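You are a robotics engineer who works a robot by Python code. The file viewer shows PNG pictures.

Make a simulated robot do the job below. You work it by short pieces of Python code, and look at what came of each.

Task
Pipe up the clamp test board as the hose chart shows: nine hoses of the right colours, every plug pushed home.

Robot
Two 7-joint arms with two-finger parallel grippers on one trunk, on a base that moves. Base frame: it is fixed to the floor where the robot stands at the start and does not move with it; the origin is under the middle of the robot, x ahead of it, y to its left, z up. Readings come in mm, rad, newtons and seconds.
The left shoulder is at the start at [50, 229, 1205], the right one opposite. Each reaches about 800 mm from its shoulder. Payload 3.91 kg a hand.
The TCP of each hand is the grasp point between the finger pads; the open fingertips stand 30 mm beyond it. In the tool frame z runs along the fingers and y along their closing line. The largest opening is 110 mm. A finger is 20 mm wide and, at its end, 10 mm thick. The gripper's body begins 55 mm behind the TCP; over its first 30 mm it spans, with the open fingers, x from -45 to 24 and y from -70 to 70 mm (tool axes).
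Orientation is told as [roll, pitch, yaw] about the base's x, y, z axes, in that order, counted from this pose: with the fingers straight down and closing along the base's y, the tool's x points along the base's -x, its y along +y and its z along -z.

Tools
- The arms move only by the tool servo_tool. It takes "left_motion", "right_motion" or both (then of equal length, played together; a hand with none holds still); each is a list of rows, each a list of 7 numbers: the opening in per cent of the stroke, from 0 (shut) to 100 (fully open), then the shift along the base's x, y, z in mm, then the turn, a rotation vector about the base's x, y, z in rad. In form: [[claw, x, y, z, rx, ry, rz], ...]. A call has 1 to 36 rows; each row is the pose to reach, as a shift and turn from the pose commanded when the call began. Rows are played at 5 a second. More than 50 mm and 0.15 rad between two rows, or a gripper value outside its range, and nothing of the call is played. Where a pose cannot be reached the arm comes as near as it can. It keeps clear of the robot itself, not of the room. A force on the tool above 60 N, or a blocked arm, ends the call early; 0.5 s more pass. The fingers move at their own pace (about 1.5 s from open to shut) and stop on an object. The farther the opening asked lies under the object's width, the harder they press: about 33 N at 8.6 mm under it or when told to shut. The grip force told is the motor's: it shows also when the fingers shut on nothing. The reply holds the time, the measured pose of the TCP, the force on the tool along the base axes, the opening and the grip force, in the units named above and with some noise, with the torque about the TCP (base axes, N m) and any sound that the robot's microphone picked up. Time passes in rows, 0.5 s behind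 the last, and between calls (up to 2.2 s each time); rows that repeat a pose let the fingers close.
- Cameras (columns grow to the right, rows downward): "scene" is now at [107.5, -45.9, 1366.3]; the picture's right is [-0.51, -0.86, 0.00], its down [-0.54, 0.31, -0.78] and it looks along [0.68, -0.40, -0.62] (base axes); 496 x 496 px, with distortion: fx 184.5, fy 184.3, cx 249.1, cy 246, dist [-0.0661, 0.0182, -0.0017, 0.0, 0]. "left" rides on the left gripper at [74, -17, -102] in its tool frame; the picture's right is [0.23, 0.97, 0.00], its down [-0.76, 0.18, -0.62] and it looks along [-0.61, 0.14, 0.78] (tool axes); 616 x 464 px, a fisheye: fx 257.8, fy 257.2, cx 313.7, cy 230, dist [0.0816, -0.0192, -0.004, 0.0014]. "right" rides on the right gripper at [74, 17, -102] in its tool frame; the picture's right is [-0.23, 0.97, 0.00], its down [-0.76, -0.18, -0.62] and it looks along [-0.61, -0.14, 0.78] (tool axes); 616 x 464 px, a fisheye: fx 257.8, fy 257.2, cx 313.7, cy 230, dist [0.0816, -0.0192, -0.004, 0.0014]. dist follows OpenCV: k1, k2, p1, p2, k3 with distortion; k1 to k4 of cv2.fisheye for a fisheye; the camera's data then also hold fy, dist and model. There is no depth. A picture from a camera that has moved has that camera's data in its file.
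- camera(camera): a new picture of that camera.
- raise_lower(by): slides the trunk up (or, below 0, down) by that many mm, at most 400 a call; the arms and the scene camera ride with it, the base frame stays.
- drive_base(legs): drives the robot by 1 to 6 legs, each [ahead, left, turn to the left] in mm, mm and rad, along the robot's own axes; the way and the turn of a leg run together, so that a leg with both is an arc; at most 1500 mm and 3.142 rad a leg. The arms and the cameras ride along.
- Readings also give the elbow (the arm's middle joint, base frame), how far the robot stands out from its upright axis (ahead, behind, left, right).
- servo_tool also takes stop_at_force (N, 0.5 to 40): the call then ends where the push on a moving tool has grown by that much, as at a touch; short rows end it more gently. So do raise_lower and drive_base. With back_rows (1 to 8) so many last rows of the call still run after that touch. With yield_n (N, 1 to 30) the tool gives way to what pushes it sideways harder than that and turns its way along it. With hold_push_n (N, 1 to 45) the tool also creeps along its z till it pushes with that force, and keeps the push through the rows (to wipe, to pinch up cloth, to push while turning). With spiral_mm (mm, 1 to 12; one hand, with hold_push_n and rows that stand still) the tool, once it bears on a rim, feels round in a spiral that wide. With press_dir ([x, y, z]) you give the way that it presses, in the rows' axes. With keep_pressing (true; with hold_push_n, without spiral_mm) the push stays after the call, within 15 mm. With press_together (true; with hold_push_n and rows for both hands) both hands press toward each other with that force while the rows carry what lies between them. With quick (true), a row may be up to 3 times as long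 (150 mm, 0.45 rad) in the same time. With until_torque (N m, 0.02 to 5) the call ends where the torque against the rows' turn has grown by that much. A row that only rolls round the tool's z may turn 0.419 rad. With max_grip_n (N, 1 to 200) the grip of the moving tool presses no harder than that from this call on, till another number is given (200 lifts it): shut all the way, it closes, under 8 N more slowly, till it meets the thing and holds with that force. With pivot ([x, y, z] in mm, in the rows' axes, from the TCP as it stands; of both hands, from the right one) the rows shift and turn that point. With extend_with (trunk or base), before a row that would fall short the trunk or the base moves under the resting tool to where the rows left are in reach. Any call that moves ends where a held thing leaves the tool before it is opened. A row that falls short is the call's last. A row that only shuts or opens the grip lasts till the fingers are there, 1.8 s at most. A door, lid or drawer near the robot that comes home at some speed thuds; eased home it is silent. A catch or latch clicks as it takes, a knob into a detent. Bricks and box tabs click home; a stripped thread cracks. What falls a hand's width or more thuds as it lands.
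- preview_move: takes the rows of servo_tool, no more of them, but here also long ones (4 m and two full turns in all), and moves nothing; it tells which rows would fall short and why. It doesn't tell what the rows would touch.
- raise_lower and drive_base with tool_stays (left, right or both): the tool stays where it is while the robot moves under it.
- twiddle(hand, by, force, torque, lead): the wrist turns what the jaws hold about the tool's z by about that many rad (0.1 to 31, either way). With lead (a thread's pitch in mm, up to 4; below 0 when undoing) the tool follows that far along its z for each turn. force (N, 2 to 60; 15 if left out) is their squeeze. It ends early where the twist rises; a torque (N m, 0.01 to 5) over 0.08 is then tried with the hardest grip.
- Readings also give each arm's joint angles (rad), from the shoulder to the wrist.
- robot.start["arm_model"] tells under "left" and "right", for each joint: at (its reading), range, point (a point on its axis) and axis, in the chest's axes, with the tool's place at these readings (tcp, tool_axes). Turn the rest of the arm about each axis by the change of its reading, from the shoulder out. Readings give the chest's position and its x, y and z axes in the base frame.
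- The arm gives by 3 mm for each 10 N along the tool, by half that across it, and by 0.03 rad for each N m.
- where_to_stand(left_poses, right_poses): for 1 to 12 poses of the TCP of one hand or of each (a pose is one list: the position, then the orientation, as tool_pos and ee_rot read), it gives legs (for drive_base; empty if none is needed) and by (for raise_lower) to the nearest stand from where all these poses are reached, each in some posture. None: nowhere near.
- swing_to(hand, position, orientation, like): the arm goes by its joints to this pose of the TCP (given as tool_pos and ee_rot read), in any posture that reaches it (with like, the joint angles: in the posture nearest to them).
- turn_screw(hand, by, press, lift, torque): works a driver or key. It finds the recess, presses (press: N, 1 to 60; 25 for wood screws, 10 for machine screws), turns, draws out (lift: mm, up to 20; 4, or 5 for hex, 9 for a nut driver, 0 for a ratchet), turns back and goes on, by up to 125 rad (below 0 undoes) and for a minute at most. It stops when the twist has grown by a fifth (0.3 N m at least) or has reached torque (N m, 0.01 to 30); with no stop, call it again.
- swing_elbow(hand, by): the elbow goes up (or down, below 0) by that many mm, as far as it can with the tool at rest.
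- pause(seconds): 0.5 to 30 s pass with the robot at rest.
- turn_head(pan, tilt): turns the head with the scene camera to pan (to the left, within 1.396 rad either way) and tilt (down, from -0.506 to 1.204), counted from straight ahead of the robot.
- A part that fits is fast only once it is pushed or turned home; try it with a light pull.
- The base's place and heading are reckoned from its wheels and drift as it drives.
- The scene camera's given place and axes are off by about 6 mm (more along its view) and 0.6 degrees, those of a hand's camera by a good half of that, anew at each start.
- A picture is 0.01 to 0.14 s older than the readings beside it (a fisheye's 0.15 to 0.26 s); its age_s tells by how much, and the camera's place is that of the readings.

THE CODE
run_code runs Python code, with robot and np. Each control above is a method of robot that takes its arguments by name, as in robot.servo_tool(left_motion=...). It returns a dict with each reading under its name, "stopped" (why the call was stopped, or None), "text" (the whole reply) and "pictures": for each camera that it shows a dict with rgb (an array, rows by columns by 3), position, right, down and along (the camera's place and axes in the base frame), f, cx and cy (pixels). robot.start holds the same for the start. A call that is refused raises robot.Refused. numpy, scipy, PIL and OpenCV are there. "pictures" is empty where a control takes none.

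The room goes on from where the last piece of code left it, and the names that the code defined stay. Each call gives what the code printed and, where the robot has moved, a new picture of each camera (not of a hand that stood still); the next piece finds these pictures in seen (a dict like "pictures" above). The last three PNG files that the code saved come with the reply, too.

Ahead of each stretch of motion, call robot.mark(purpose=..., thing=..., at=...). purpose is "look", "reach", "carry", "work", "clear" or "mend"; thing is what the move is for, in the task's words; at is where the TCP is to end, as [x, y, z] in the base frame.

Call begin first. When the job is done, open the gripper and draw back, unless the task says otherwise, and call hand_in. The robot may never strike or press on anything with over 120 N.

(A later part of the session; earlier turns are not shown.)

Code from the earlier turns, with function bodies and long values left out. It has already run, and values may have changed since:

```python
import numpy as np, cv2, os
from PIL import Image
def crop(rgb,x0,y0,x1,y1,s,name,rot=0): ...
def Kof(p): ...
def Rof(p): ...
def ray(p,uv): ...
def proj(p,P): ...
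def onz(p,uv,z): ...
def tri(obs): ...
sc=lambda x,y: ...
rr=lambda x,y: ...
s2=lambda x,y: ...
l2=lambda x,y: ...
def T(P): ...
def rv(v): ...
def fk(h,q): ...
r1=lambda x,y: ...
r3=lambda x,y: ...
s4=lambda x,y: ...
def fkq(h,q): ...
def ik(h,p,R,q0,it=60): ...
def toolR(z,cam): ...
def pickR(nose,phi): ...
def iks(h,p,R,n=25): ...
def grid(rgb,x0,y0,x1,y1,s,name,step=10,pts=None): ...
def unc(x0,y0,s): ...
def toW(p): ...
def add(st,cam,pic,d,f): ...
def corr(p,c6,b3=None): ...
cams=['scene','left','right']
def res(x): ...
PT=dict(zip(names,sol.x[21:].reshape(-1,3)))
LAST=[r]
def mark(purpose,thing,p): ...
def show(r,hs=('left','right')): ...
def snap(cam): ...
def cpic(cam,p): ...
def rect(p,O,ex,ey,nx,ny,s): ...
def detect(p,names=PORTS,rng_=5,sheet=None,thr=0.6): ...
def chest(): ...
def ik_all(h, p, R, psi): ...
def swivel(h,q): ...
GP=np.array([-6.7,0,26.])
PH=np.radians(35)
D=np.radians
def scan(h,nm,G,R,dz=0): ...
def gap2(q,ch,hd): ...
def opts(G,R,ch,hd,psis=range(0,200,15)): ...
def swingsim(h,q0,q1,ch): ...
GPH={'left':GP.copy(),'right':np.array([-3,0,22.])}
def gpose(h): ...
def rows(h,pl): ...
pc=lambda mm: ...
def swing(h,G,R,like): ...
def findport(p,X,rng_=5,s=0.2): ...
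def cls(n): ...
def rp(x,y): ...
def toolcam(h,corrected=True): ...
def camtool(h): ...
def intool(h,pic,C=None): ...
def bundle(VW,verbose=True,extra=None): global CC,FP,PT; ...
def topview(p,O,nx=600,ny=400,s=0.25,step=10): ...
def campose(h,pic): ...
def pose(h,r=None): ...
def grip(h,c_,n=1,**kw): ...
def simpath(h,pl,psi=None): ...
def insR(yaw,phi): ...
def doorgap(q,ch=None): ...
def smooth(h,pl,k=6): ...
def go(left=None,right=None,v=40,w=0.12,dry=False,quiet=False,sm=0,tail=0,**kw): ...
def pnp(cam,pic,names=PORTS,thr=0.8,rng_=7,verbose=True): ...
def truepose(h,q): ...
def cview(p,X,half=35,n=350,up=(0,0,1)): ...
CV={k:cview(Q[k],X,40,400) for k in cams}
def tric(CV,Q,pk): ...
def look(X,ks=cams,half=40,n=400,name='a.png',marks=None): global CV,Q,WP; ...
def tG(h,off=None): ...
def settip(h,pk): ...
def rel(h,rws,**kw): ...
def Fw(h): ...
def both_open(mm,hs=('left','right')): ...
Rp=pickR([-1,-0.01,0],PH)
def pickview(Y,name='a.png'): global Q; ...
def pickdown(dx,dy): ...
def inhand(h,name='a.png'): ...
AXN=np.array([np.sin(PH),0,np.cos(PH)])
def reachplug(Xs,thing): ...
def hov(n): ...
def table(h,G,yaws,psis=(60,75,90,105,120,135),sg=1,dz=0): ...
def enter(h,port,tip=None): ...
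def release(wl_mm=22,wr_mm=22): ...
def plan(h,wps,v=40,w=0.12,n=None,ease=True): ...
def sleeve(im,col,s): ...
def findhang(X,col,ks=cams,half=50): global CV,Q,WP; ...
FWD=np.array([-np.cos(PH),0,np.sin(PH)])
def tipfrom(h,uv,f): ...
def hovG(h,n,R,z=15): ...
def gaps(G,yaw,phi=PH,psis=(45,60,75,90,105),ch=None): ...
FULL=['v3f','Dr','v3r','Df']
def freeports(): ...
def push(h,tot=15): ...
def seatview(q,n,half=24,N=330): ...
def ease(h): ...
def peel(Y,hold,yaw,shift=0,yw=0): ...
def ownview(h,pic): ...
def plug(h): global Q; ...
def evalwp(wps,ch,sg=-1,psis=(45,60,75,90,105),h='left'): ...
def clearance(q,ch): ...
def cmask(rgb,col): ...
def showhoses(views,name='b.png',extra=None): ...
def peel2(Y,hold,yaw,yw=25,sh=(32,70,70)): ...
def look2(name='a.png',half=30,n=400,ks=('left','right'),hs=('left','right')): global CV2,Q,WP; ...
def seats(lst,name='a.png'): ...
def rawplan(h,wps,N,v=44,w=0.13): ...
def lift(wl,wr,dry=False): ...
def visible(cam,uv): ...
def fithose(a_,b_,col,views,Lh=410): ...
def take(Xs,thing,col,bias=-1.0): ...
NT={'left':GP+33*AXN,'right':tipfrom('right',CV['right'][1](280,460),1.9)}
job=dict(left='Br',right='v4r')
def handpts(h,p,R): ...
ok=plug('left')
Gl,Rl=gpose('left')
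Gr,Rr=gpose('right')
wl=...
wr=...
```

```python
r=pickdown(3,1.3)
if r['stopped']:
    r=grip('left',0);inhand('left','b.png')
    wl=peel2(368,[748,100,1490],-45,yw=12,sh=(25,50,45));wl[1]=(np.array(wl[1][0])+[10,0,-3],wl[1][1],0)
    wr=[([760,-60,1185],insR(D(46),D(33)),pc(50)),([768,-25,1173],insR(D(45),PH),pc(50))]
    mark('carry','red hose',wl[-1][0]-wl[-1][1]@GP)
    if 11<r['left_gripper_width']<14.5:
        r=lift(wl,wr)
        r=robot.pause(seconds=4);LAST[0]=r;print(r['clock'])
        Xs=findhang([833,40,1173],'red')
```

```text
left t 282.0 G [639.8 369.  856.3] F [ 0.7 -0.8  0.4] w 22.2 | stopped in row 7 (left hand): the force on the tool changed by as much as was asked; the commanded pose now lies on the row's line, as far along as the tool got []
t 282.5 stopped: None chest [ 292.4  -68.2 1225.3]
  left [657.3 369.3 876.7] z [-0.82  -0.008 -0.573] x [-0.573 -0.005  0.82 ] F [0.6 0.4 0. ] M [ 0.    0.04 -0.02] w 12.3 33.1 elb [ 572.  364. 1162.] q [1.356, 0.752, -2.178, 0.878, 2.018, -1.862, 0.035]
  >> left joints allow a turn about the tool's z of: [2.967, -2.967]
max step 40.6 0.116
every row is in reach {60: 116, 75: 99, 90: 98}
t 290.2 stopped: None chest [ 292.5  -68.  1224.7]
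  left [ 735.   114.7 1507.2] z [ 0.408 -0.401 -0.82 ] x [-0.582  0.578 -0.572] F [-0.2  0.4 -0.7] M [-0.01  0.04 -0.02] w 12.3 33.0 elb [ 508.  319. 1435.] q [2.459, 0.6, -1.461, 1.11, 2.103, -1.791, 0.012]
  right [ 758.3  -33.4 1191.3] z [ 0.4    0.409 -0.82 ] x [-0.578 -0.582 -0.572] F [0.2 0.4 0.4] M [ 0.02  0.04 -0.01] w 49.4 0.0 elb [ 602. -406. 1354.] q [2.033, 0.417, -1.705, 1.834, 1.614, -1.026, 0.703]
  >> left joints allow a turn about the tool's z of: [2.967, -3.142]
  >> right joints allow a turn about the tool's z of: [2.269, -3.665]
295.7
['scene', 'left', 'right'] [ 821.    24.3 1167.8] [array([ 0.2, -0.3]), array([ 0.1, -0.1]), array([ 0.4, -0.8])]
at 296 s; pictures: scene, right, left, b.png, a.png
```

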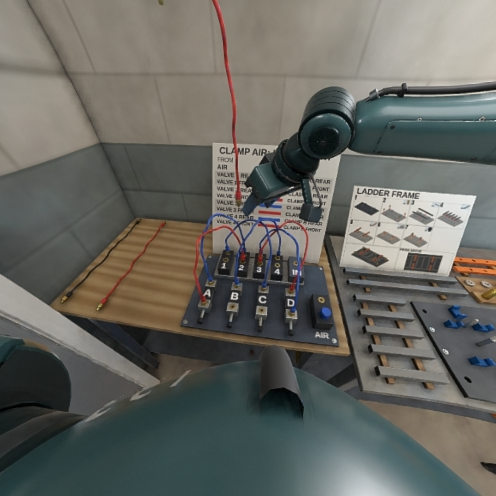

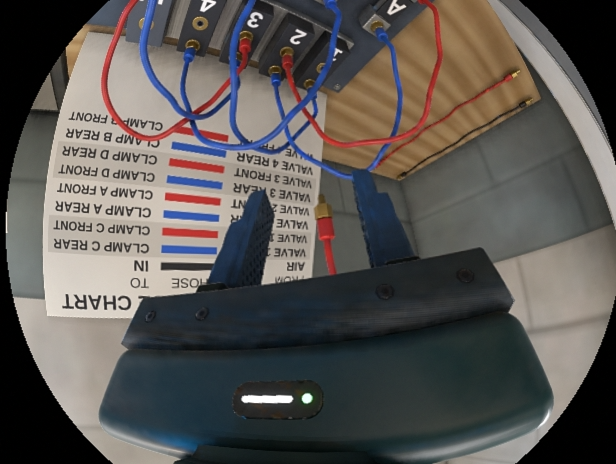

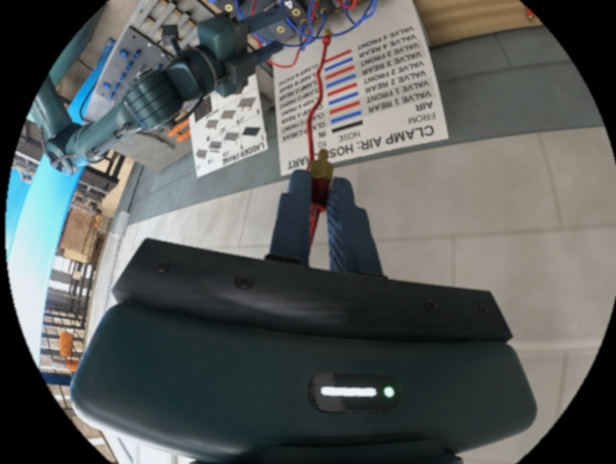

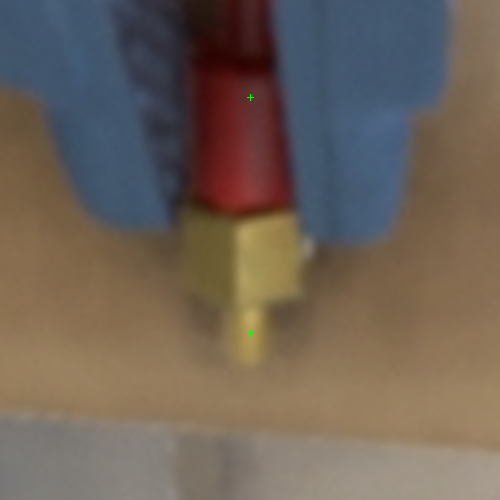

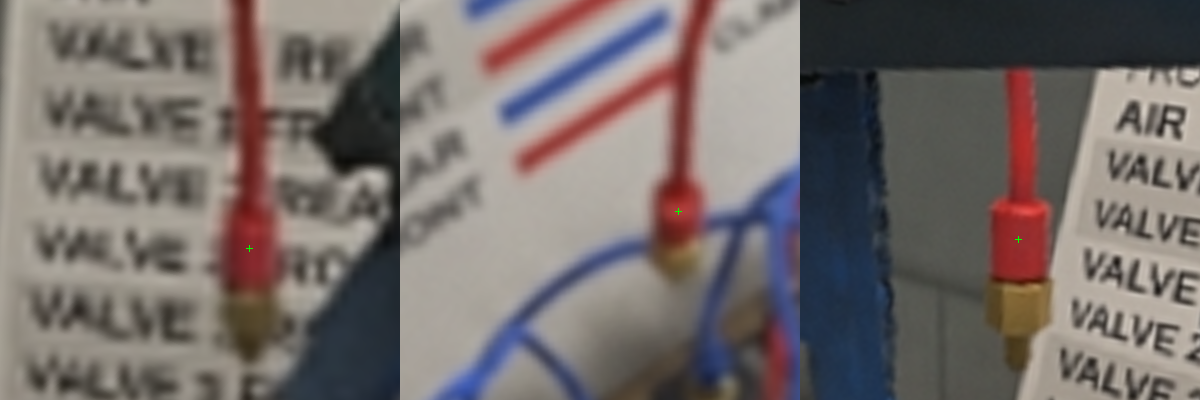

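```python
print(take(Xs,'red hose','red',bias=-0.5))
```

```text
left 1 rings rms 0.0 shift [ 0.1 -0.1  0.1] rot [-0.4 -0.  -0.1]
right 1 rings rms 0.03 shift [-1.9 -1.8 -1.7] rot [ 4.5 -0.7 -0.7]
sleeve in own view None
False
at 297 s; pictures: scene, right, b.png
```

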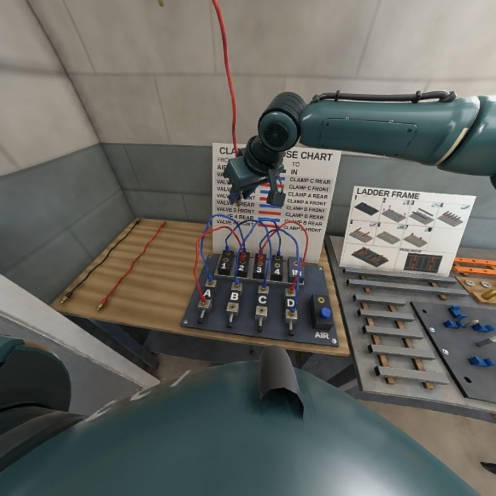

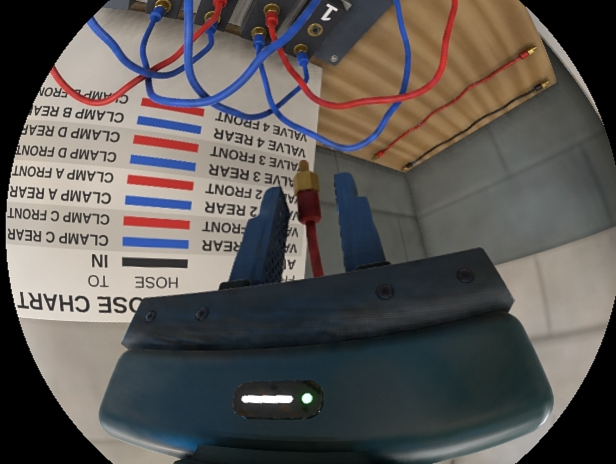

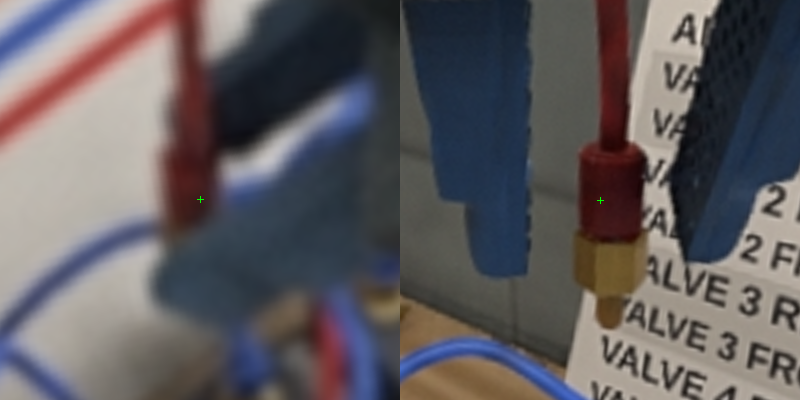

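```python
r=grip('right',0)
look(lambda:tG('right'),ks=['left','right'],half=40,n=560,marks=lambda:[tG('right'),tG('right',GPH['right']+33.5*AXN)])
```

```text
t 297.6 stopped: None chest [ 293.3  -67.3 1226. ]
  right [ 809.    16.4 1184.4] z [ 0.41   0.403 -0.818] x [-0.579 -0.577 -0.575] F [ 0.2 -0.2 -0.2] M [-0.01  0.01  0.  ] w 12.7 33.3 elb [ 626. -345. 1345.] q [1.967, 0.216, -1.712, 1.534, 1.625, -1.011, 0.602]
  >> right joints allow a turn about the tool's z of: [2.443, -3.491]
left 1 rings rms 0.01 shift [ 0.  -0.2  0.1] rot [-0.5 -0.3 -0.4]
right 1 rings rms 0.02 shift [-0.5 -1.5 -0.9] rot [ 2.1 -1.  -0.9]
at 298 s; pictures: scene, right, a.png
```

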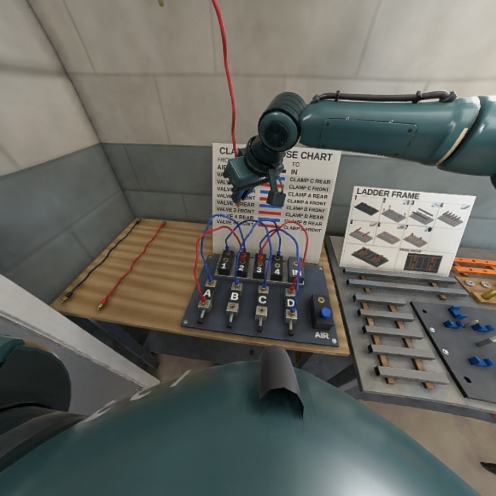

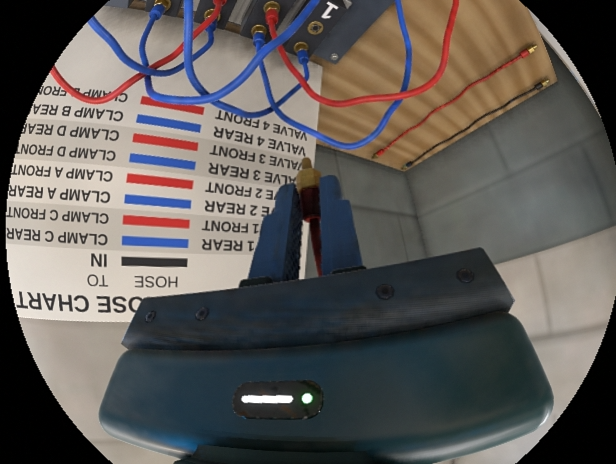

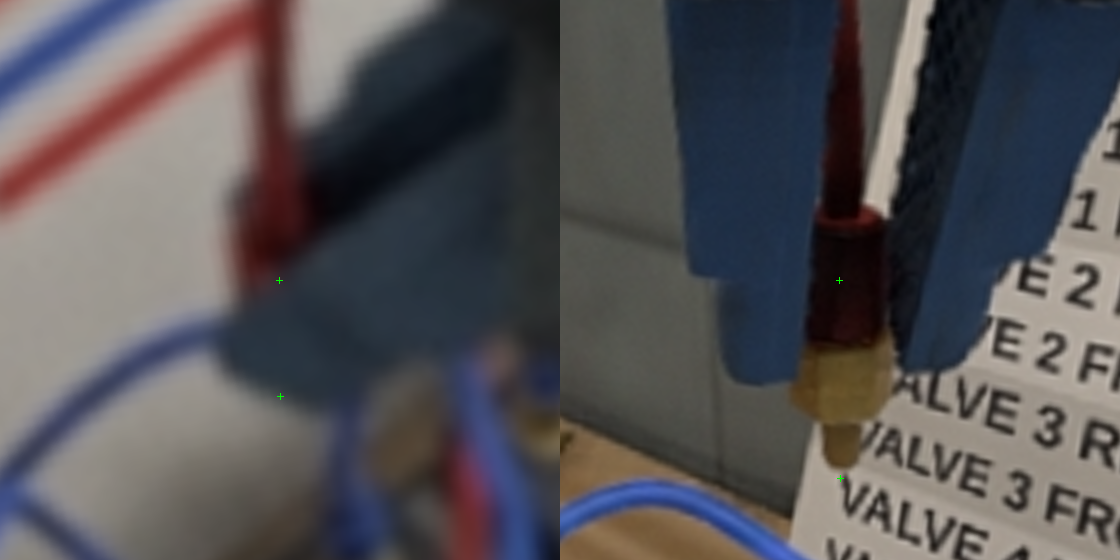

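```python
for h in ['left','right']:
    print(h,gpose(h))
print(NT,job,FULL,chest())
```

```text
left (array([ 749.6339,  100.586 , 1489.5815]), array([[-0.5822,  0.7035,  0.4077],
       [ 0.578 ,  0.7107, -0.401 ],
       [-0.5719,  0.0022, -0.8203]]))
right (array([ 819.7628,   27.0303, 1168.1122]), array([[-0.5795, -0.7043,  0.4101],
       [-0.5773,  0.7099,  0.4034],
       [-0.5752, -0.0029, -0.818 ]]))
{'left': array([13.8969, -0.0477, 51.1982]), 'right': array([13.4861, -0.258 , 48.8571])} {'left': 'Br', 'right': 'v4r'} ['v3f', 'Dr', 'v3r', 'Df', 'v2r', 'Ar', 'v2f', 'Af', 'Cr', 'v1r', 'v4r', 'Br'] [ 293.2595  -67.2976 1226.    ]
at 298 s; pictures: none, as the robot has not moved
```

```python
NT={'left':GP+34.5*AXN-2*FWD,'right':tipfrom('right',CV['right'][1](281,468),0.3)}
job=dict(left='v1f',right='Cf')
print(NT,GPH,AXN,FWD)
pp={k:robot.camera(camera=k)['pictures'][k] for k in ['scene','left','right']}
Image.fromarray(cv2.resize(pp['scene']['rgb'],None,fx=2,fy=2,interpolation=cv2.INTER_CUBIC)).save('c.png')
Image.fromarray(np.hstack([pp['left']['rgb'],pp['right']['rgb']])).save('b.png')
inhand('left')
```

```text
right tip in tool [15.  -0.2 48.3] along 31.9
{'left': array([14.7267,  0.    , 53.1136]), 'right': array([15.041 , -0.1596, 48.2882])} {'left': array([-6.7,  0. , 26. ]), 'right': array([-3.,  0., 22.])} [0.5736 0.     0.8192] [-0.8192  0.      0.5736]
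at 298 s; pictures: c.png, b.png, a.png
```

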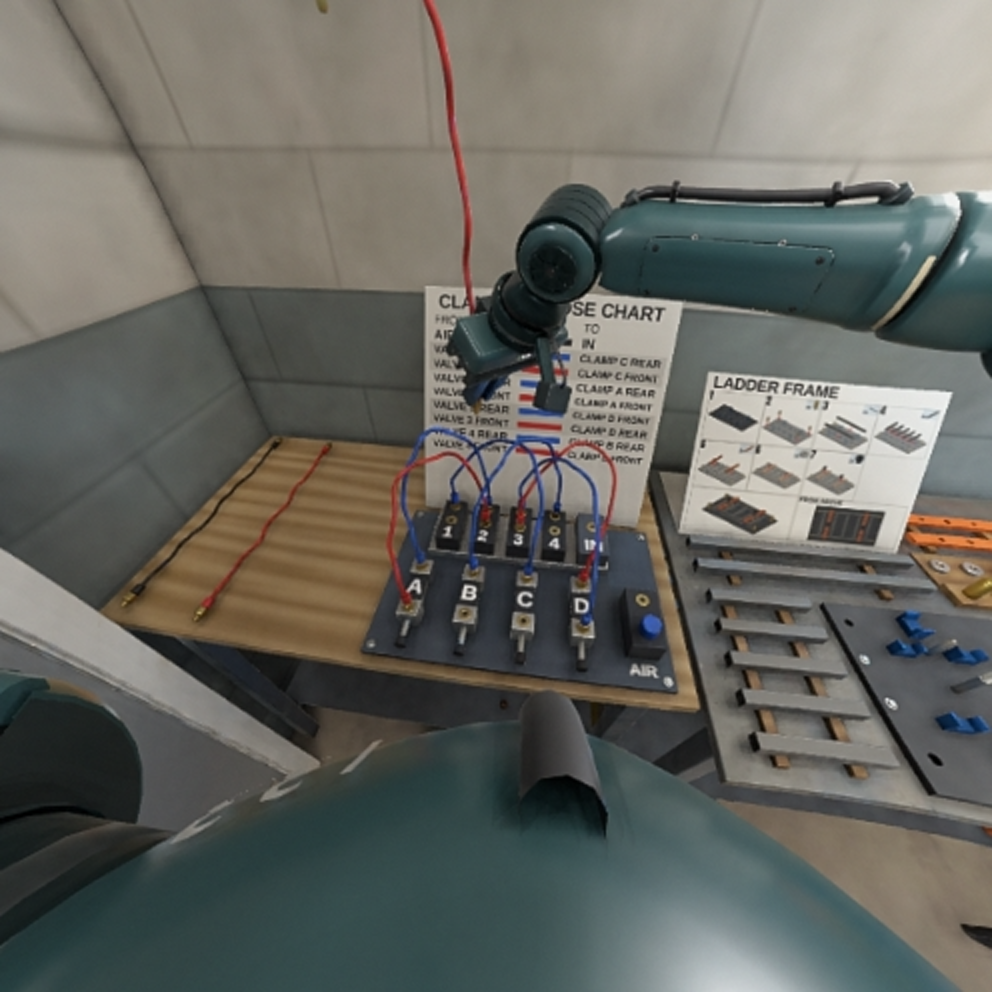

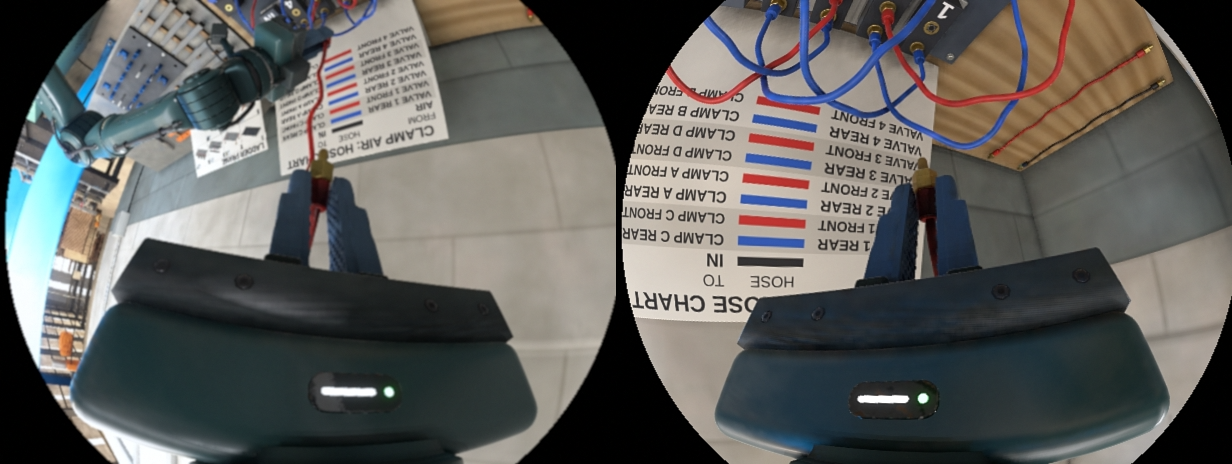

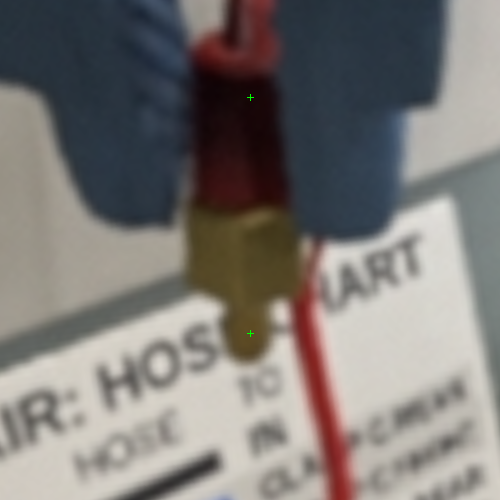

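```python
WP={k:snap(k) for k in cams};Q={k:pnp(k,WP[k],freeports())[0] for k in cams}
def cmask(rgb,col):
    f=rgb.astype(np.float32)
    if col=='blue': return ((f[...,2]-f[...,0])>0.36*f[...,2])&((f[...,2]-f[...,1])>0.28*f[...,2])&(f[...,2]>50)
    return ((f[...,0]-f[...,1])>0.33*f[...,0])&((f[...,0]-f[...,2])>0.3*f[...,0])&(f[...,0]>55)
ims=[]
for k in ['scene','right']:
    im,back,fwd=cview(Q[k],np.array([780,-20,1000.]),260,800)
    ims.append(im)
Image.fromarray(np.hstack(ims)).save('a.png')
print({k:Q[k]['position'].round(0) for k in Q})
```

```text
scene 4 rings rms 0.05 shift [ 0.1 -0.3  0.2] rot [ 0.3  0.7 -0.2]
left 1 rings rms 0.01 shift [ 0.  -0.2  0.1] rot [-0.5 -0.3 -0.4]
right 1 rings rms 0.02 shift [-0.5 -1.5 -0.9] rot [ 2.1 -1.  -0.9]
{'scene': array([ 409.,  -56., 1384.]), 'left': array([ 637.,  184., 1551.]), 'right': array([ 708.,  -56., 1225.])}
at 298 s; pictures: a.png
```

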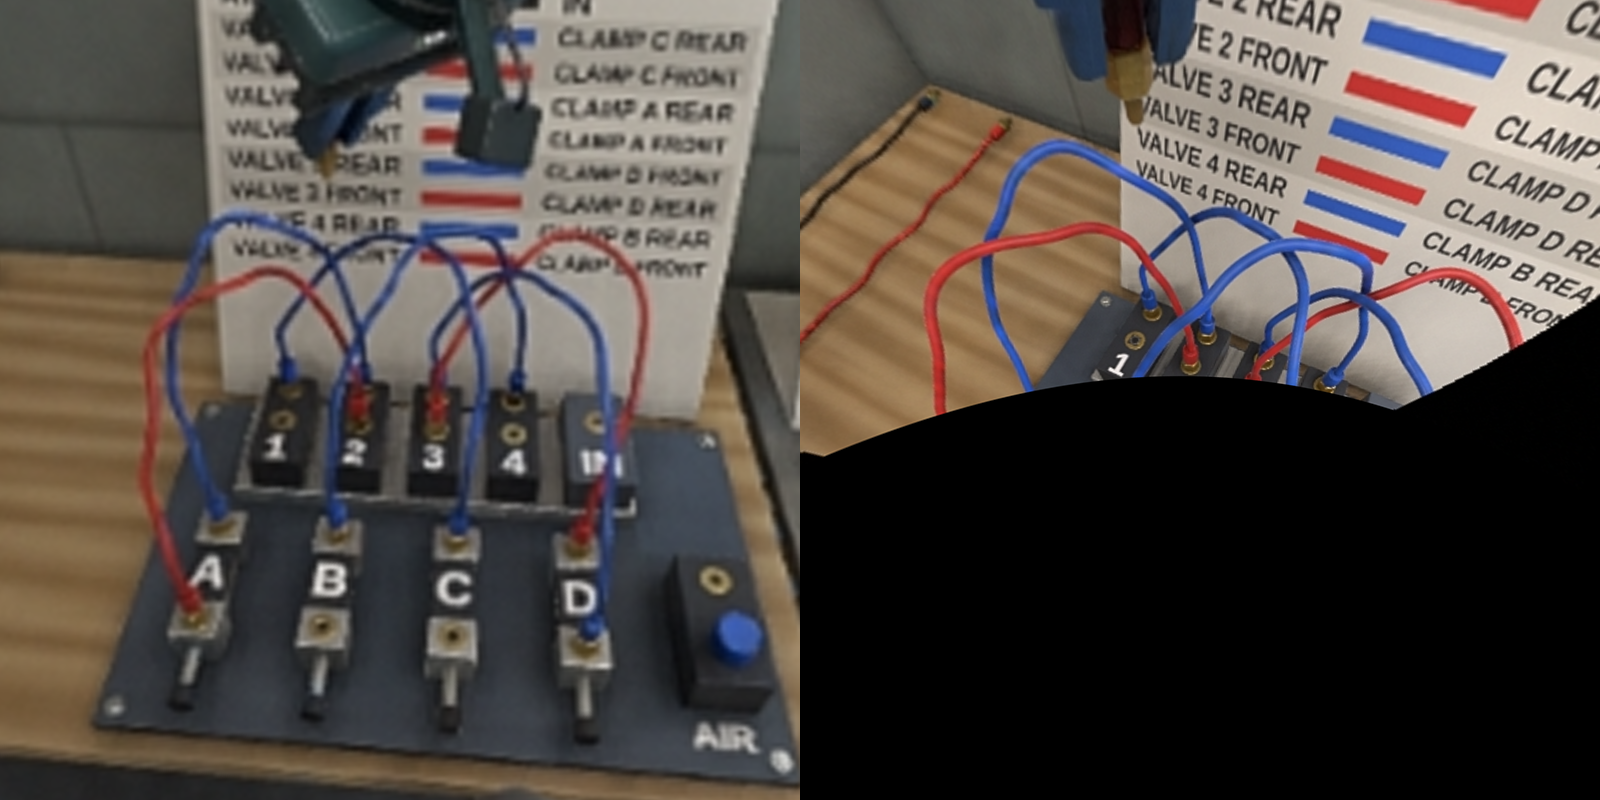

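```python
CVx={k:cview(Q[k],np.array([780,-20,1000.]),260,800) for k in ['scene','right']}
def curve3(Q,CVx,ka,pa,kb,pb):
    pb=np.array(pb,float);t=np.linspace(0,len(pb)-1,300);pbb=np.c_[np.interp(t,np.arange(len(pb)),pb[:,0]),np.interp(t,np.arange(len(pb)),pb[:,1])]
    db=np.array([ray(Q[kb],CVx[kb][1](*p)) for p in pbb]);ob=Q[kb]['position'];oa=Q[ka]['position'];out=[]
    for p in pa:
        da=ray(Q[ka],CVx[ka][1](*p));n=np.cross(da,ob-oa);n/=np.linalg.norm(n);s=db@n
        idx=np.where(s[1:]*s[:-1]<0)[0];c=[]
        for i in idx:
            X,e=tri([(Q[ka],CVx[ka][1](*p)),(Q[kb],CVx[kb][1](*pbb[i]))]);c.append(X.round().tolist())
        print(p,c)
print('blue A')
curve3(Q,CVx,'right',[(408,318),(398,260),(385,215),(350,190),(300,160),(260,146),(220,160),(198,205),(188,270),(196,320),(225,380)],'scene',[(362,360),(358,320),(340,270),(320,245),(275,225),(235,213),(210,230),(190,280),(175,330),(172,390),(185,440),(210,495)])
print('red A')
curve3(Q,CVx,'right',[(390,345),(378,305),(345,255),(320,234),(290,228),(240,238),(180,254),(145,275),(133,305),(137,360),(140,405)],'scene',[(357,385),(350,350),(325,305),(300,280),(270,270),(235,278),(195,297),(165,322),(150,360),(150,420),(146,480),(160,540),(185,590)])
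print('v1r-Cr')
curve3(Q,CVx,'right',[(345,285),(345,260),(380,228),(425,212),(470,230),(495,265),(503,310),(495,375)],'scene',[(285,355),(282,325),(310,285),(340,250),(390,232),(430,238),(460,270),(475,330),(482,400),(470,470),(460,505)])
```

```text
blue A
(408, 318) []
(398, 260) [[867.0, 25.0, 1016.0], [8890.0, 4170.0, -9587.0]]
(385, 215) [[877.0, 40.0, 1040.0], [2941.0, 1220.0, -1229.0]]
(350, 190) [[860.0, 53.0, 1066.0], [1219.0, 311.0, 691.0]]
(300, 160) [[851.0, 76.0, 1083.0], [930.0, 149.0, 1004.0]]
(260, 146) [[835.0, 84.0, 1098.0], [848.0, 99.0, 1084.0]]
(220, 160) [[798.0, 68.0, 1121.0], [822.0, 101.0, 1094.0]]
(198, 205) [[764.0, 41.0, 1139.0], [801.0, 106.0, 1082.0]]
(188, 270) [[739.0, 19.0, 1149.0], [781.0, 120.0, 1048.0]]
(196, 320) [[729.0, 9.0, 1148.0], [765.0, 124.0, 1013.0]]
(225, 380) [[720.0, 0.0, 1137.0], [745.0, 113.0, 964.0]]
red A
(390, 345) []
(378, 305) [[837.0, 26.0, 1000.0], [8686.0, 5082.0, -12730.0]]
(345, 255) [[836.0, 46.0, 1042.0], [1488.0, 571.0, 103.0]]
(320, 234) [[834.0, 60.0, 1054.0], [1128.0, 333.0, 654.0]]
(290, 228) [[820.0, 67.0, 1067.0], [966.0, 229.0, 861.0]]
(240, 238) [[792.0, 72.0, 1085.0], [849.0, 161.0, 988.0]]
(180, 254) [[763.0, 73.0, 1103.0], [781.0, 115.0, 1063.0]]
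(145, 275) [[741.0, 55.0, 1124.0], [760.0, 116.0, 1069.0]]
(133, 305) [[727.0, 36.0, 1138.0], [745.0, 122.0, 1058.0]]
(137, 360) [[714.0, 20.0, 1143.0], [723.0, 120.0, 1034.0]]
(140, 405) [[705.0, 11.0, 1142.0], [701.0, 121.0, 1009.0]]
v1r-Cr
(345, 285) [[867.0, 78.0, 956.0], [756.0, -16.0, 1145.0]]
(345, 260) [[860.0, 67.0, 1001.0], [777.0, -1.0, 1124.0]]
(380, 228) [[881.0, 47.0, 1022.0], [831.0, 17.0, 1081.0]]
(425, 212) [[1431.0, 237.0, 491.0], [876.0, 12.0, 1055.0]]
(470, 230) [[858.0, -22.0, 1074.0]]
(495, 265) [[843.0, -42.0, 1073.0]]
(503, 310) [[826.0, -55.0, 1065.0]]
(495, 375) [[815.0, -68.0, 1017.0], [899.0, -77.0, 854.0]]
at 298 s; pictures: none, as the robot has not moved
```

```python
RL=insR(D(-85),PH);RR_=insR(D(0),PH)
hl=hovG('left','v1f',RL);hr=hovG('right','Cf',RR_)
wl=[([815,140,1290],insR(D(-62),PH),0),([836,165,1110],insR(D(-82),PH),0),([836,135,1000],RL,0),(hl,RL,0,4)]
wr=[([745,-25,1165],insR(D(22),PH),0),([668,-62,1070],insR(D(3),PH),0),(hr,RR_,0,4)]
pls=go(left=wl,right=wr,v=36,dry=True,sm=1,tail=2)
for (pl,Rl,_),(pr,Rr,_) in zip(pls['left'],pls['right']):
    a=pl+Rl@GPH['left'];b=pr+Rr@GPH['right'];print(a.round(),b.round(),round(np.linalg.norm(a-b)))
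evalwp(wl,chest())
```

```text
21 rows every row is in reach
  gaps {60: 130, 75: 109, 90: 96}
[ 763.  108. 1458.] [ 807.   17. 1168.] 307
[ 776.  115. 1426.] [ 794.    7. 1168.] 281
[ 788.  121. 1394.] [ 781.   -2. 1167.] 259
[ 798.  127. 1362.] [ 768.  -11. 1167.] 241
[ 807.  133. 1330.] [ 755.  -19. 1166.] 230
[ 814.  139. 1297.] [ 742.  -26. 1165.] 223
[ 820.  145. 1263.] [ 728.  -34. 1158.] 227
[ 825.  151. 1230.] [ 711.  -42. 1145.] 239
[ 830.  157. 1195.] [ 695.  -49. 1128.] 255
[ 834.  162. 1161.] [ 681.  -55. 1108.] 270
[ 836.  165. 1127.] [ 672.  -60. 1088.] 281
[ 836.  164. 1093.] [ 668.  -62. 1070.] 282
[ 836.  156. 1054.] [ 668.  -63. 1053.] 276
[ 836.  145. 1019.] [ 668.  -63. 1036.] 268
[836. 133. 997.] [ 668.  -64. 1018.] 259
[836. 121. 984.] [ 669.  -64. 1000.] 250
[835. 107. 972.] [669. -65. 981.] 239
[835.  92. 965.] [670. -65. 962.] 227
[834.  75. 962.] [671. -65. 943.] 215
[834.  75. 962.] [671. -65. 943.] 215
[834.  75. 962.] [671. -65. 943.] 215
   [ 815  140 1290]        -         153( 2.7 -1.2)  127( 2.4 -1.3)  115( 2.2 -1.4)  115( 2.0 -1.5)
   [ 836  165 1110]        -         131( 2.7 -1.1)  110( 2.4 -1.2)  102( 2.2 -1.3)  110( 2.0 -1.5)
   [ 836  135 1000]        -         139( 2.6 -0.9)  122( 2.3 -1.0)  117( 2.0 -1.2)  122( 1.8 -1.3)
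   [834.  75. 962.]        -         166( 2.5 -0.8)  148( 2.2 -0.9)  141( 2.0 -1.1)  148( 1.7 -1.2)
at 298 s; pictures: scene
```

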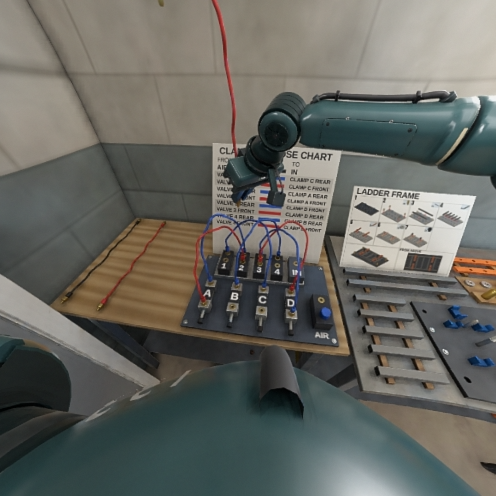

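```python
mark('carry','red hose valve 1 front to clamp C front',hl-RL@GPH['left'])
r=go(left=wl,right=wr,v=36,sm=1,tail=2)
look2(n=450)
```

```text
t 302.0 stopped: None chest [ 293.1  -67.2 1226.1]
  left [831.2  97.6 978.9] z [ 0.046 -0.573 -0.818] x [-0.074  0.815 -0.575] F [ 0.2 -1.1  0.1] M [0.01 0.01 0.05] w 12.3 33.1 elb [ 576.  362. 1193.] q [1.443, 0.778, -1.669, 1.401, 2.051, -1.011, -1.054]
  right [654.9 -68.7 959.1] z [ 0.573  0.006 -0.819] x [-0.819 -0.006 -0.573] F [0.  0.7 0. ] M [-0.01  0.04 -0.03] w 12.7 32.5 elb [ 646. -287. 1300.] q [1.843, 0.019, -2.185, 2.157, 0.918, -1.29, 2.335]
  >> left joints allow a turn about the tool's z of: [1.92, -4.363]
  >> right joints allow a turn about the tool's z of: [2.094, -1.92]
   left G [832.9  77.3 961.5] aim [834.1  75.2 961.8] psi 85
   right G [670.  -68.5 942.8] aim [671.4 -64.8 943. ] psi 57
   doorgap 142
left 2 rings rms 0.09 shift [ 1.4 -3.2 -1.7] rot [0.3 0.  1.2]
right 3 rings rms 0.03 shift [ 1.7 -2.7 -0.1] rot [-0.1  0.4  0.4]
left tip [834.   76.  925.2] port [833.9  77.2 912.3]
right tip [672.  -71.2 910.9] port [671.7 -65.  896.1]
at 302 s; pictures: scene, right, left, a.png
```

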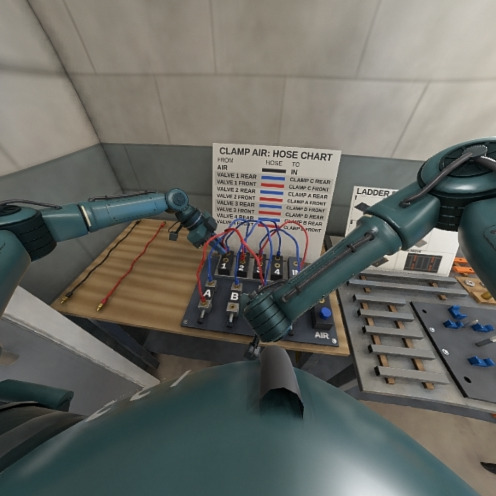

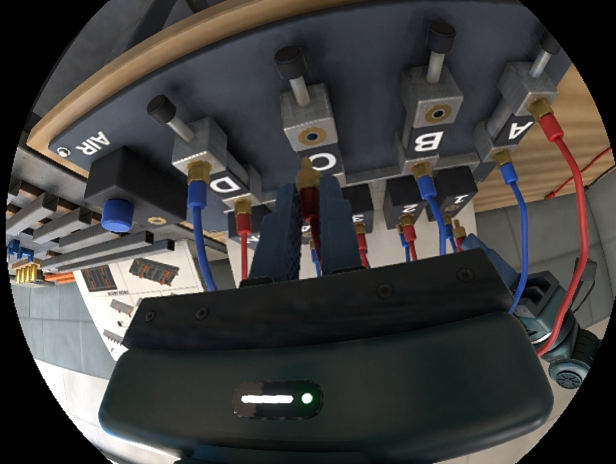

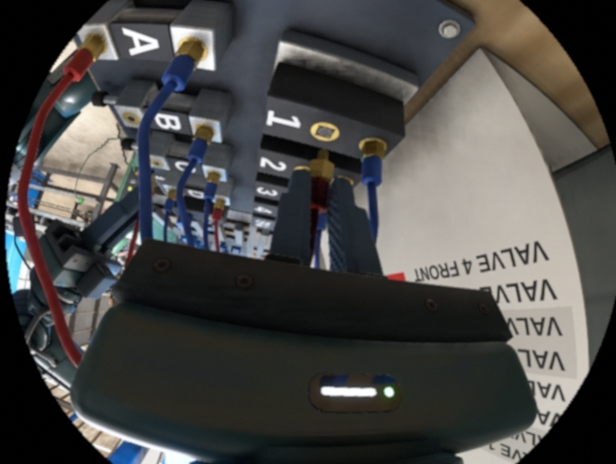

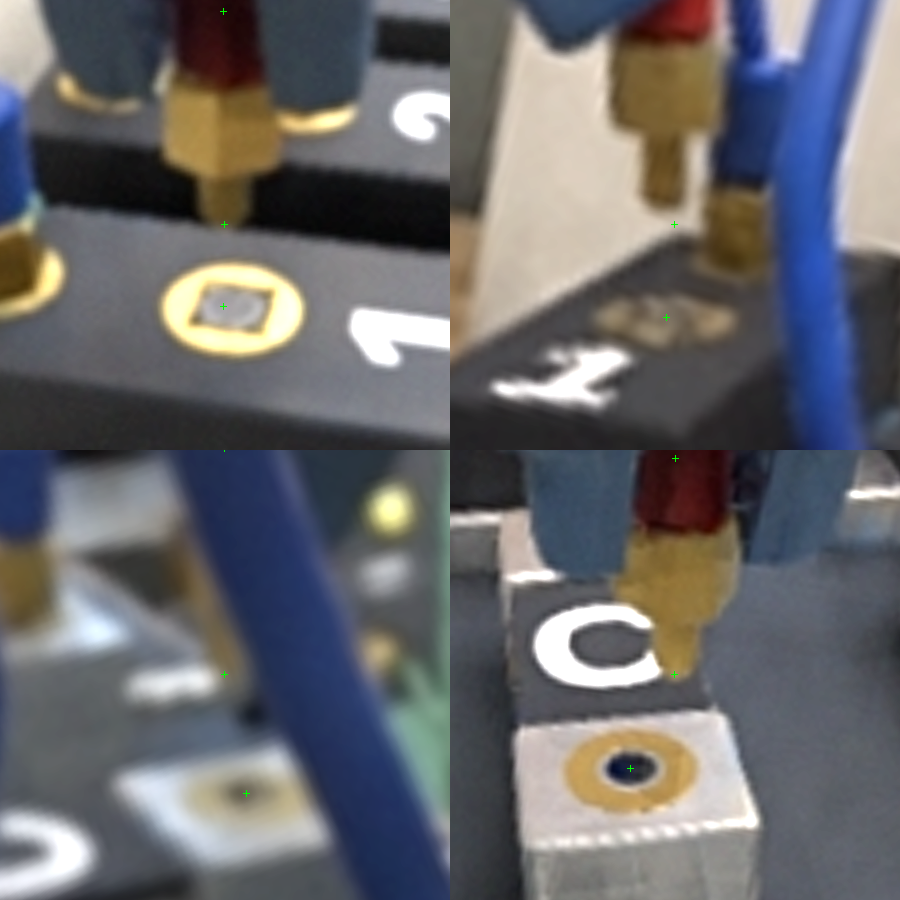

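```python
ims=[cview(Q['left'],PT['v1f'],14,500)[0],cview(Q['right'],PT['Cf'],14,500)[0],cview(Q['right'],PT['v1f'],14,500)[0]]
Image.fromarray(np.hstack(ims)).save('a.png')
print(detect(Q['left'],freeports()),detect(Q['right'],freeports()))
```

```text
{'Bf': array([130.5642, 118.2184]), 'Cf': array([156.2854, 163.0098]), 'v1f': array([324.3228, 131.7449])} {'Bf': array([437.9965, 113.4995]), 'Cf': array([312.165 , 136.2516]), 'AIR': array([156.5024, 220.4205])}
at 302 s; pictures: a.png
```

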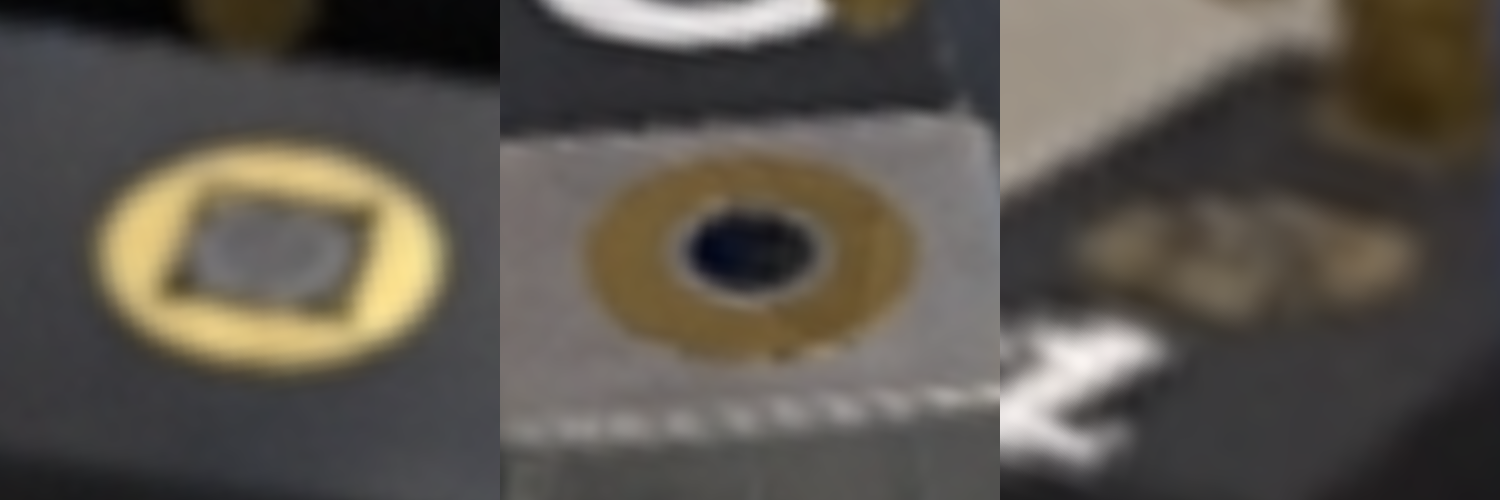

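```python
uvl=CV2['left']['left'][1](223,220);uvr=CV2['left']['right'][1](663-450,206)
Q['left']=pnp('left',WP['left'],['Bf','Cf','v1f'],thr=0.55)[0]
X,e=tri([(Q['left'],uvl),(Q['right'],uvr)]);p,R=truepose('left',Q['left']);nt=R.T@(X-p);print(X.round(1),e,nt.round(1),'along',(nt-GP)@AXN,'f',(nt-GP)@FWD)
print(PT['v1f']-X)
```

```text
left 3 rings rms 0.14 shift [ 2.5 -2.  -0.8] rot [ 1.  -0.7  1.5]
[835.   78.1 927.4] [array([0., 0.]), array([ 0., -0.])] [14.7  0.1 51.6] along 33.19231422500762 f -2.8464904410429157
[ -1.0953  -0.8885 -15.0319]
at 302 s; pictures: none, as the robot has not moved
```

```python
NT['left']=nt
def plug(h,thr=0.8):
    global Q
    Q[h]=pnp(h,snap(h),freeports(),thr=thr)[0]
    ok=enter(h,job[h]);tot=15
    if not ok:
        Q[h]=pnp(h,snap(h),[n for n in freeports() if n!=job[h]])[0];d=PT[job[h]]-tG(h,NT[h]);print('  tip off by',(-d).round(1));lat=np.hypot(d[0],d[1])
        if d[2]>4.5 or (d[2]>3 and lat<1.0): ok=True
        else: return False
    if ok and push(h,tot):
        ease(h);FULL.append(job[h]);return True
    return False
print(detect(pnp('left',snap('left'),freeports(),thr=0.6)[0],freeports()).keys())
okl=plug('left',0.6);print(okl)
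if okl: okr=plug('right');print(okr)
```

```text
left 3 rings rms 0.15 shift [ 2.5 -2.  -0.8] rot [ 0.7 -1.1  1.4]
dict_keys(['Bf', 'Cf', 'v1f'])
left 3 rings rms 0.15 shift [ 2.5 -2.  -0.8] rot [ 0.7 -1.1  1.4]
left t 303.4 G [832.8  74.  943.8] F [0.8 1.5 3.4] w 12.3 | None []
depth by reading 2.6
left 1 rings rms 0.01 shift [ 0.7 -0.5  0.1] rot [-0.4  0.8 -0. ]
  tip off by [-0.5 -1.  -1.6]
False
at 303 s; pictures: scene, left
```

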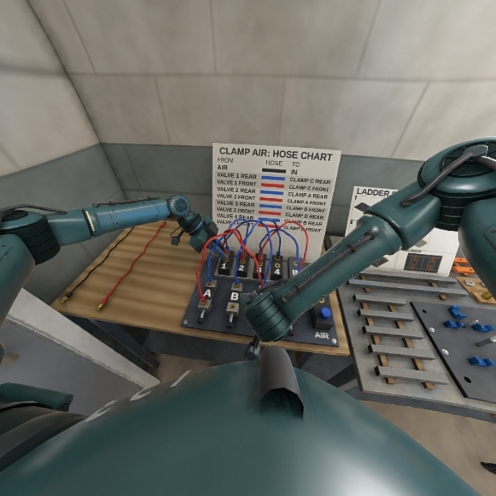

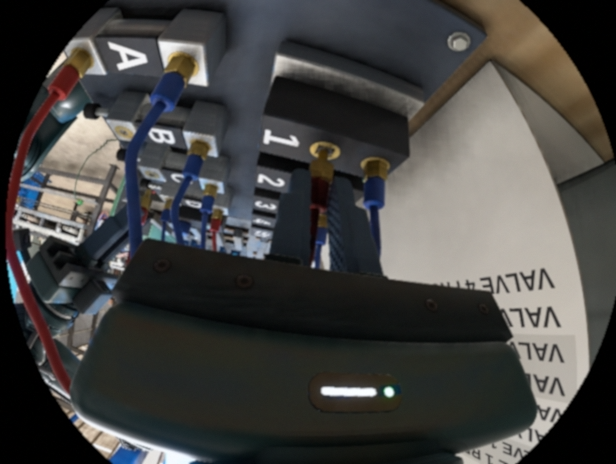

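```python
look2(n=500,half=20,hs=('left',))
```

```text
left 1 rings rms 0.01 shift [ 0.7 -0.5  0.1] rot [-0.4  0.8 -0. ]
right 3 rings rms 0.05 shift [ 1.2 -2.8 -0.1] rot [0.6 1.  1. ]
left tip [833.4  76.2 910.7] port [833.9  77.2 912.3]
at 303 s; pictures: a.png
```

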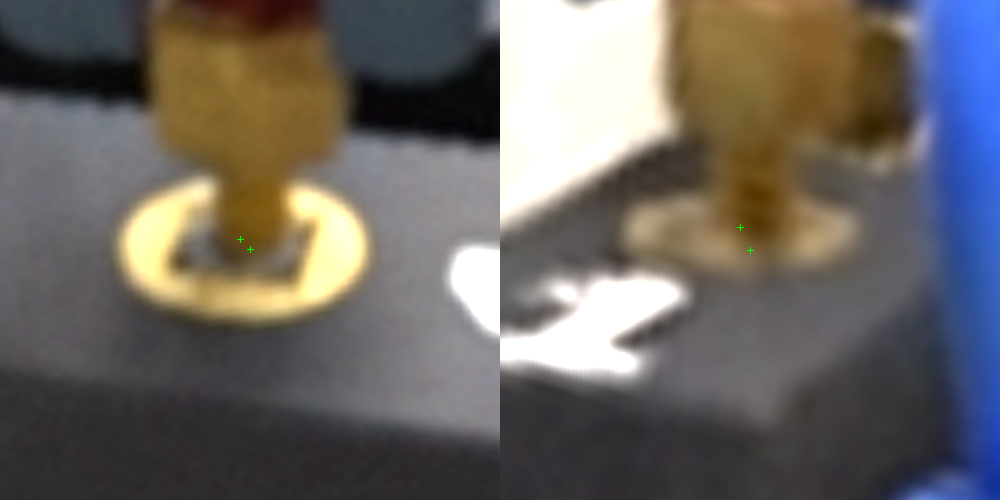

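```python
r=rel('left',[(0,[0.5,1.7,-0.3]),(0,[0.5,1.7,-1.5]),(0,[0.5,1.7,-3])],stop_at_force=7)
if r['stopped'] is None and Fw('left')[2]<3:
    if push('left',14):
        ease('left');FULL.append('v1f');print('left home')
        okr=plug('right');print(okr)
```

```text
left t 304.3 G [833.5  76.2 940.9] F [-1.   1.1  5.4] w 12.3 | None []
at 304 s; pictures: scene, left
```

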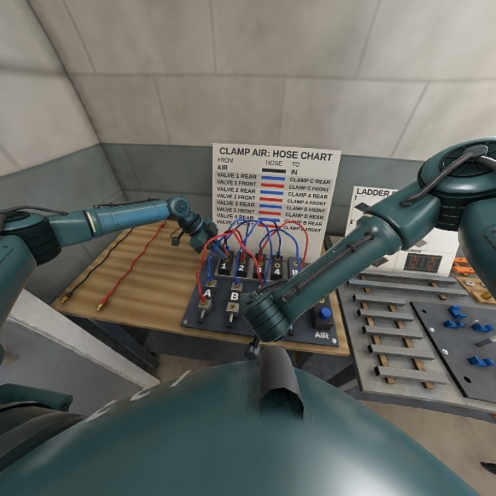

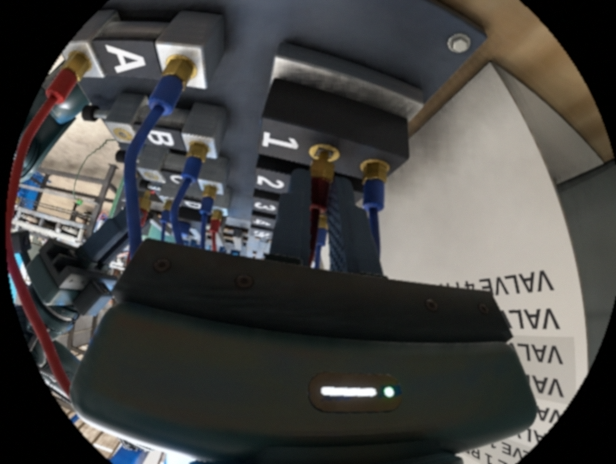

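```python
look2(n=500,half=20,hs=('left',))
```

```text
left 1 rings rms 0.02 shift [ 1.5 -1.7  0.9] rot [-1.4  1.5 -0.5]
right 3 rings rms 0.04 shift [ 1.5 -2.8 -0.3] rot [0.4 0.8 0.7]
left tip [835.   77.  908.7] port [833.9  77.2 912.3]
at 304 s; pictures: a.png
```

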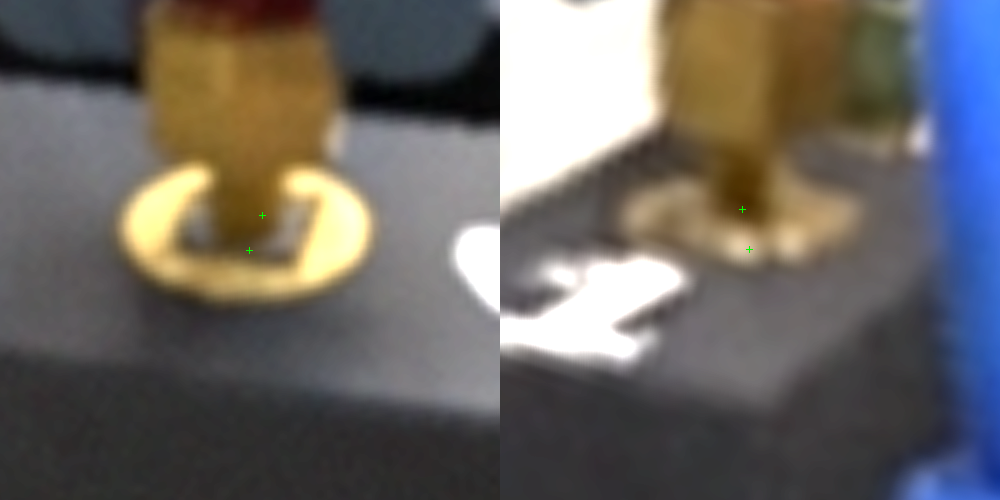

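```python
mark('work','plug into valve 1 front',pose('left')[0]-[0,0,8])
if push('left',13.5):
    ease('left');FULL.append('v1f');print('left home')
    okr=plug('right');print(okr)
```

```text
left t 305.7 G [833.2  75.7 935.1] F [-3.   2.8 17.6] w 12.3 | None ['heard: snap']
left t 306.4 G [832.8  74.6 935.2] F [2.4 1.  5. ] w 12.3 | None []
left home
right 3 rings rms 0.05 shift [ 1.9 -3.2 -0.8] rot [ 0.6  2.2 -0.3]
right t 308.2 G [672.  -60.8 927.3] F [-0.5 -0.8  0.6] w 12.7 | stopped in row 6 (right hand): the force on the tool changed by as much as was asked; the commanded pose now lies on the row's line, as far along as the tool got []
depth by reading 1.5
right 2 rings rms 0.01 shift [ 0.4 -1.2 -1. ] rot [ 0.2 -0.3 -0.8]
  tip off by [ 1.   2.8 -1.7]
False
at 308 s; pictures: scene, right, left
```

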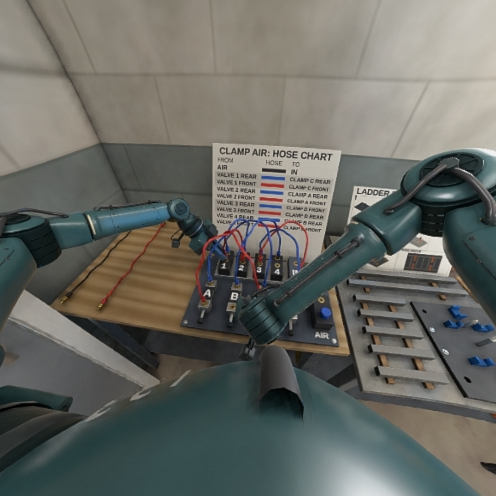

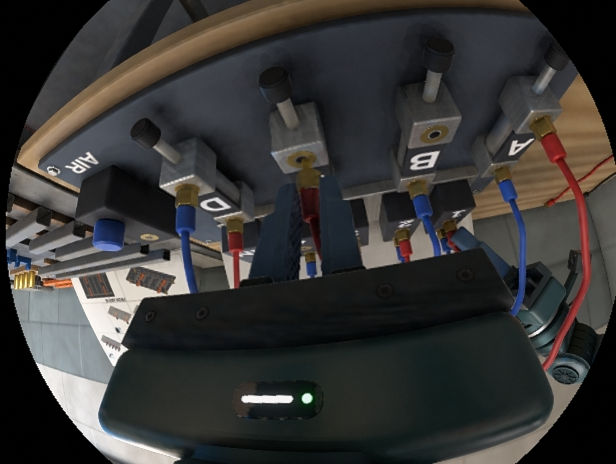

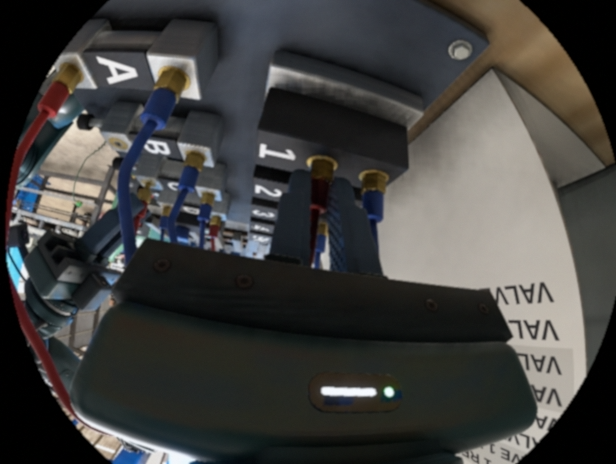

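```python
look2(n=500,half=20,hs=('right',))
```

```text
left 1 rings rms 0.01 shift [ 0.9 -0.7  0.2] rot [-0.6  1.  -0.2]
right 3 rings rms 0.2 shift [ 1.1 -0.2 -1.1] rot [ 0.2 -3.9 -1.9]
right tip [673.2 -61.8 894.2] port [671.7 -65.  896.1]
at 308 s; pictures: a.png
```

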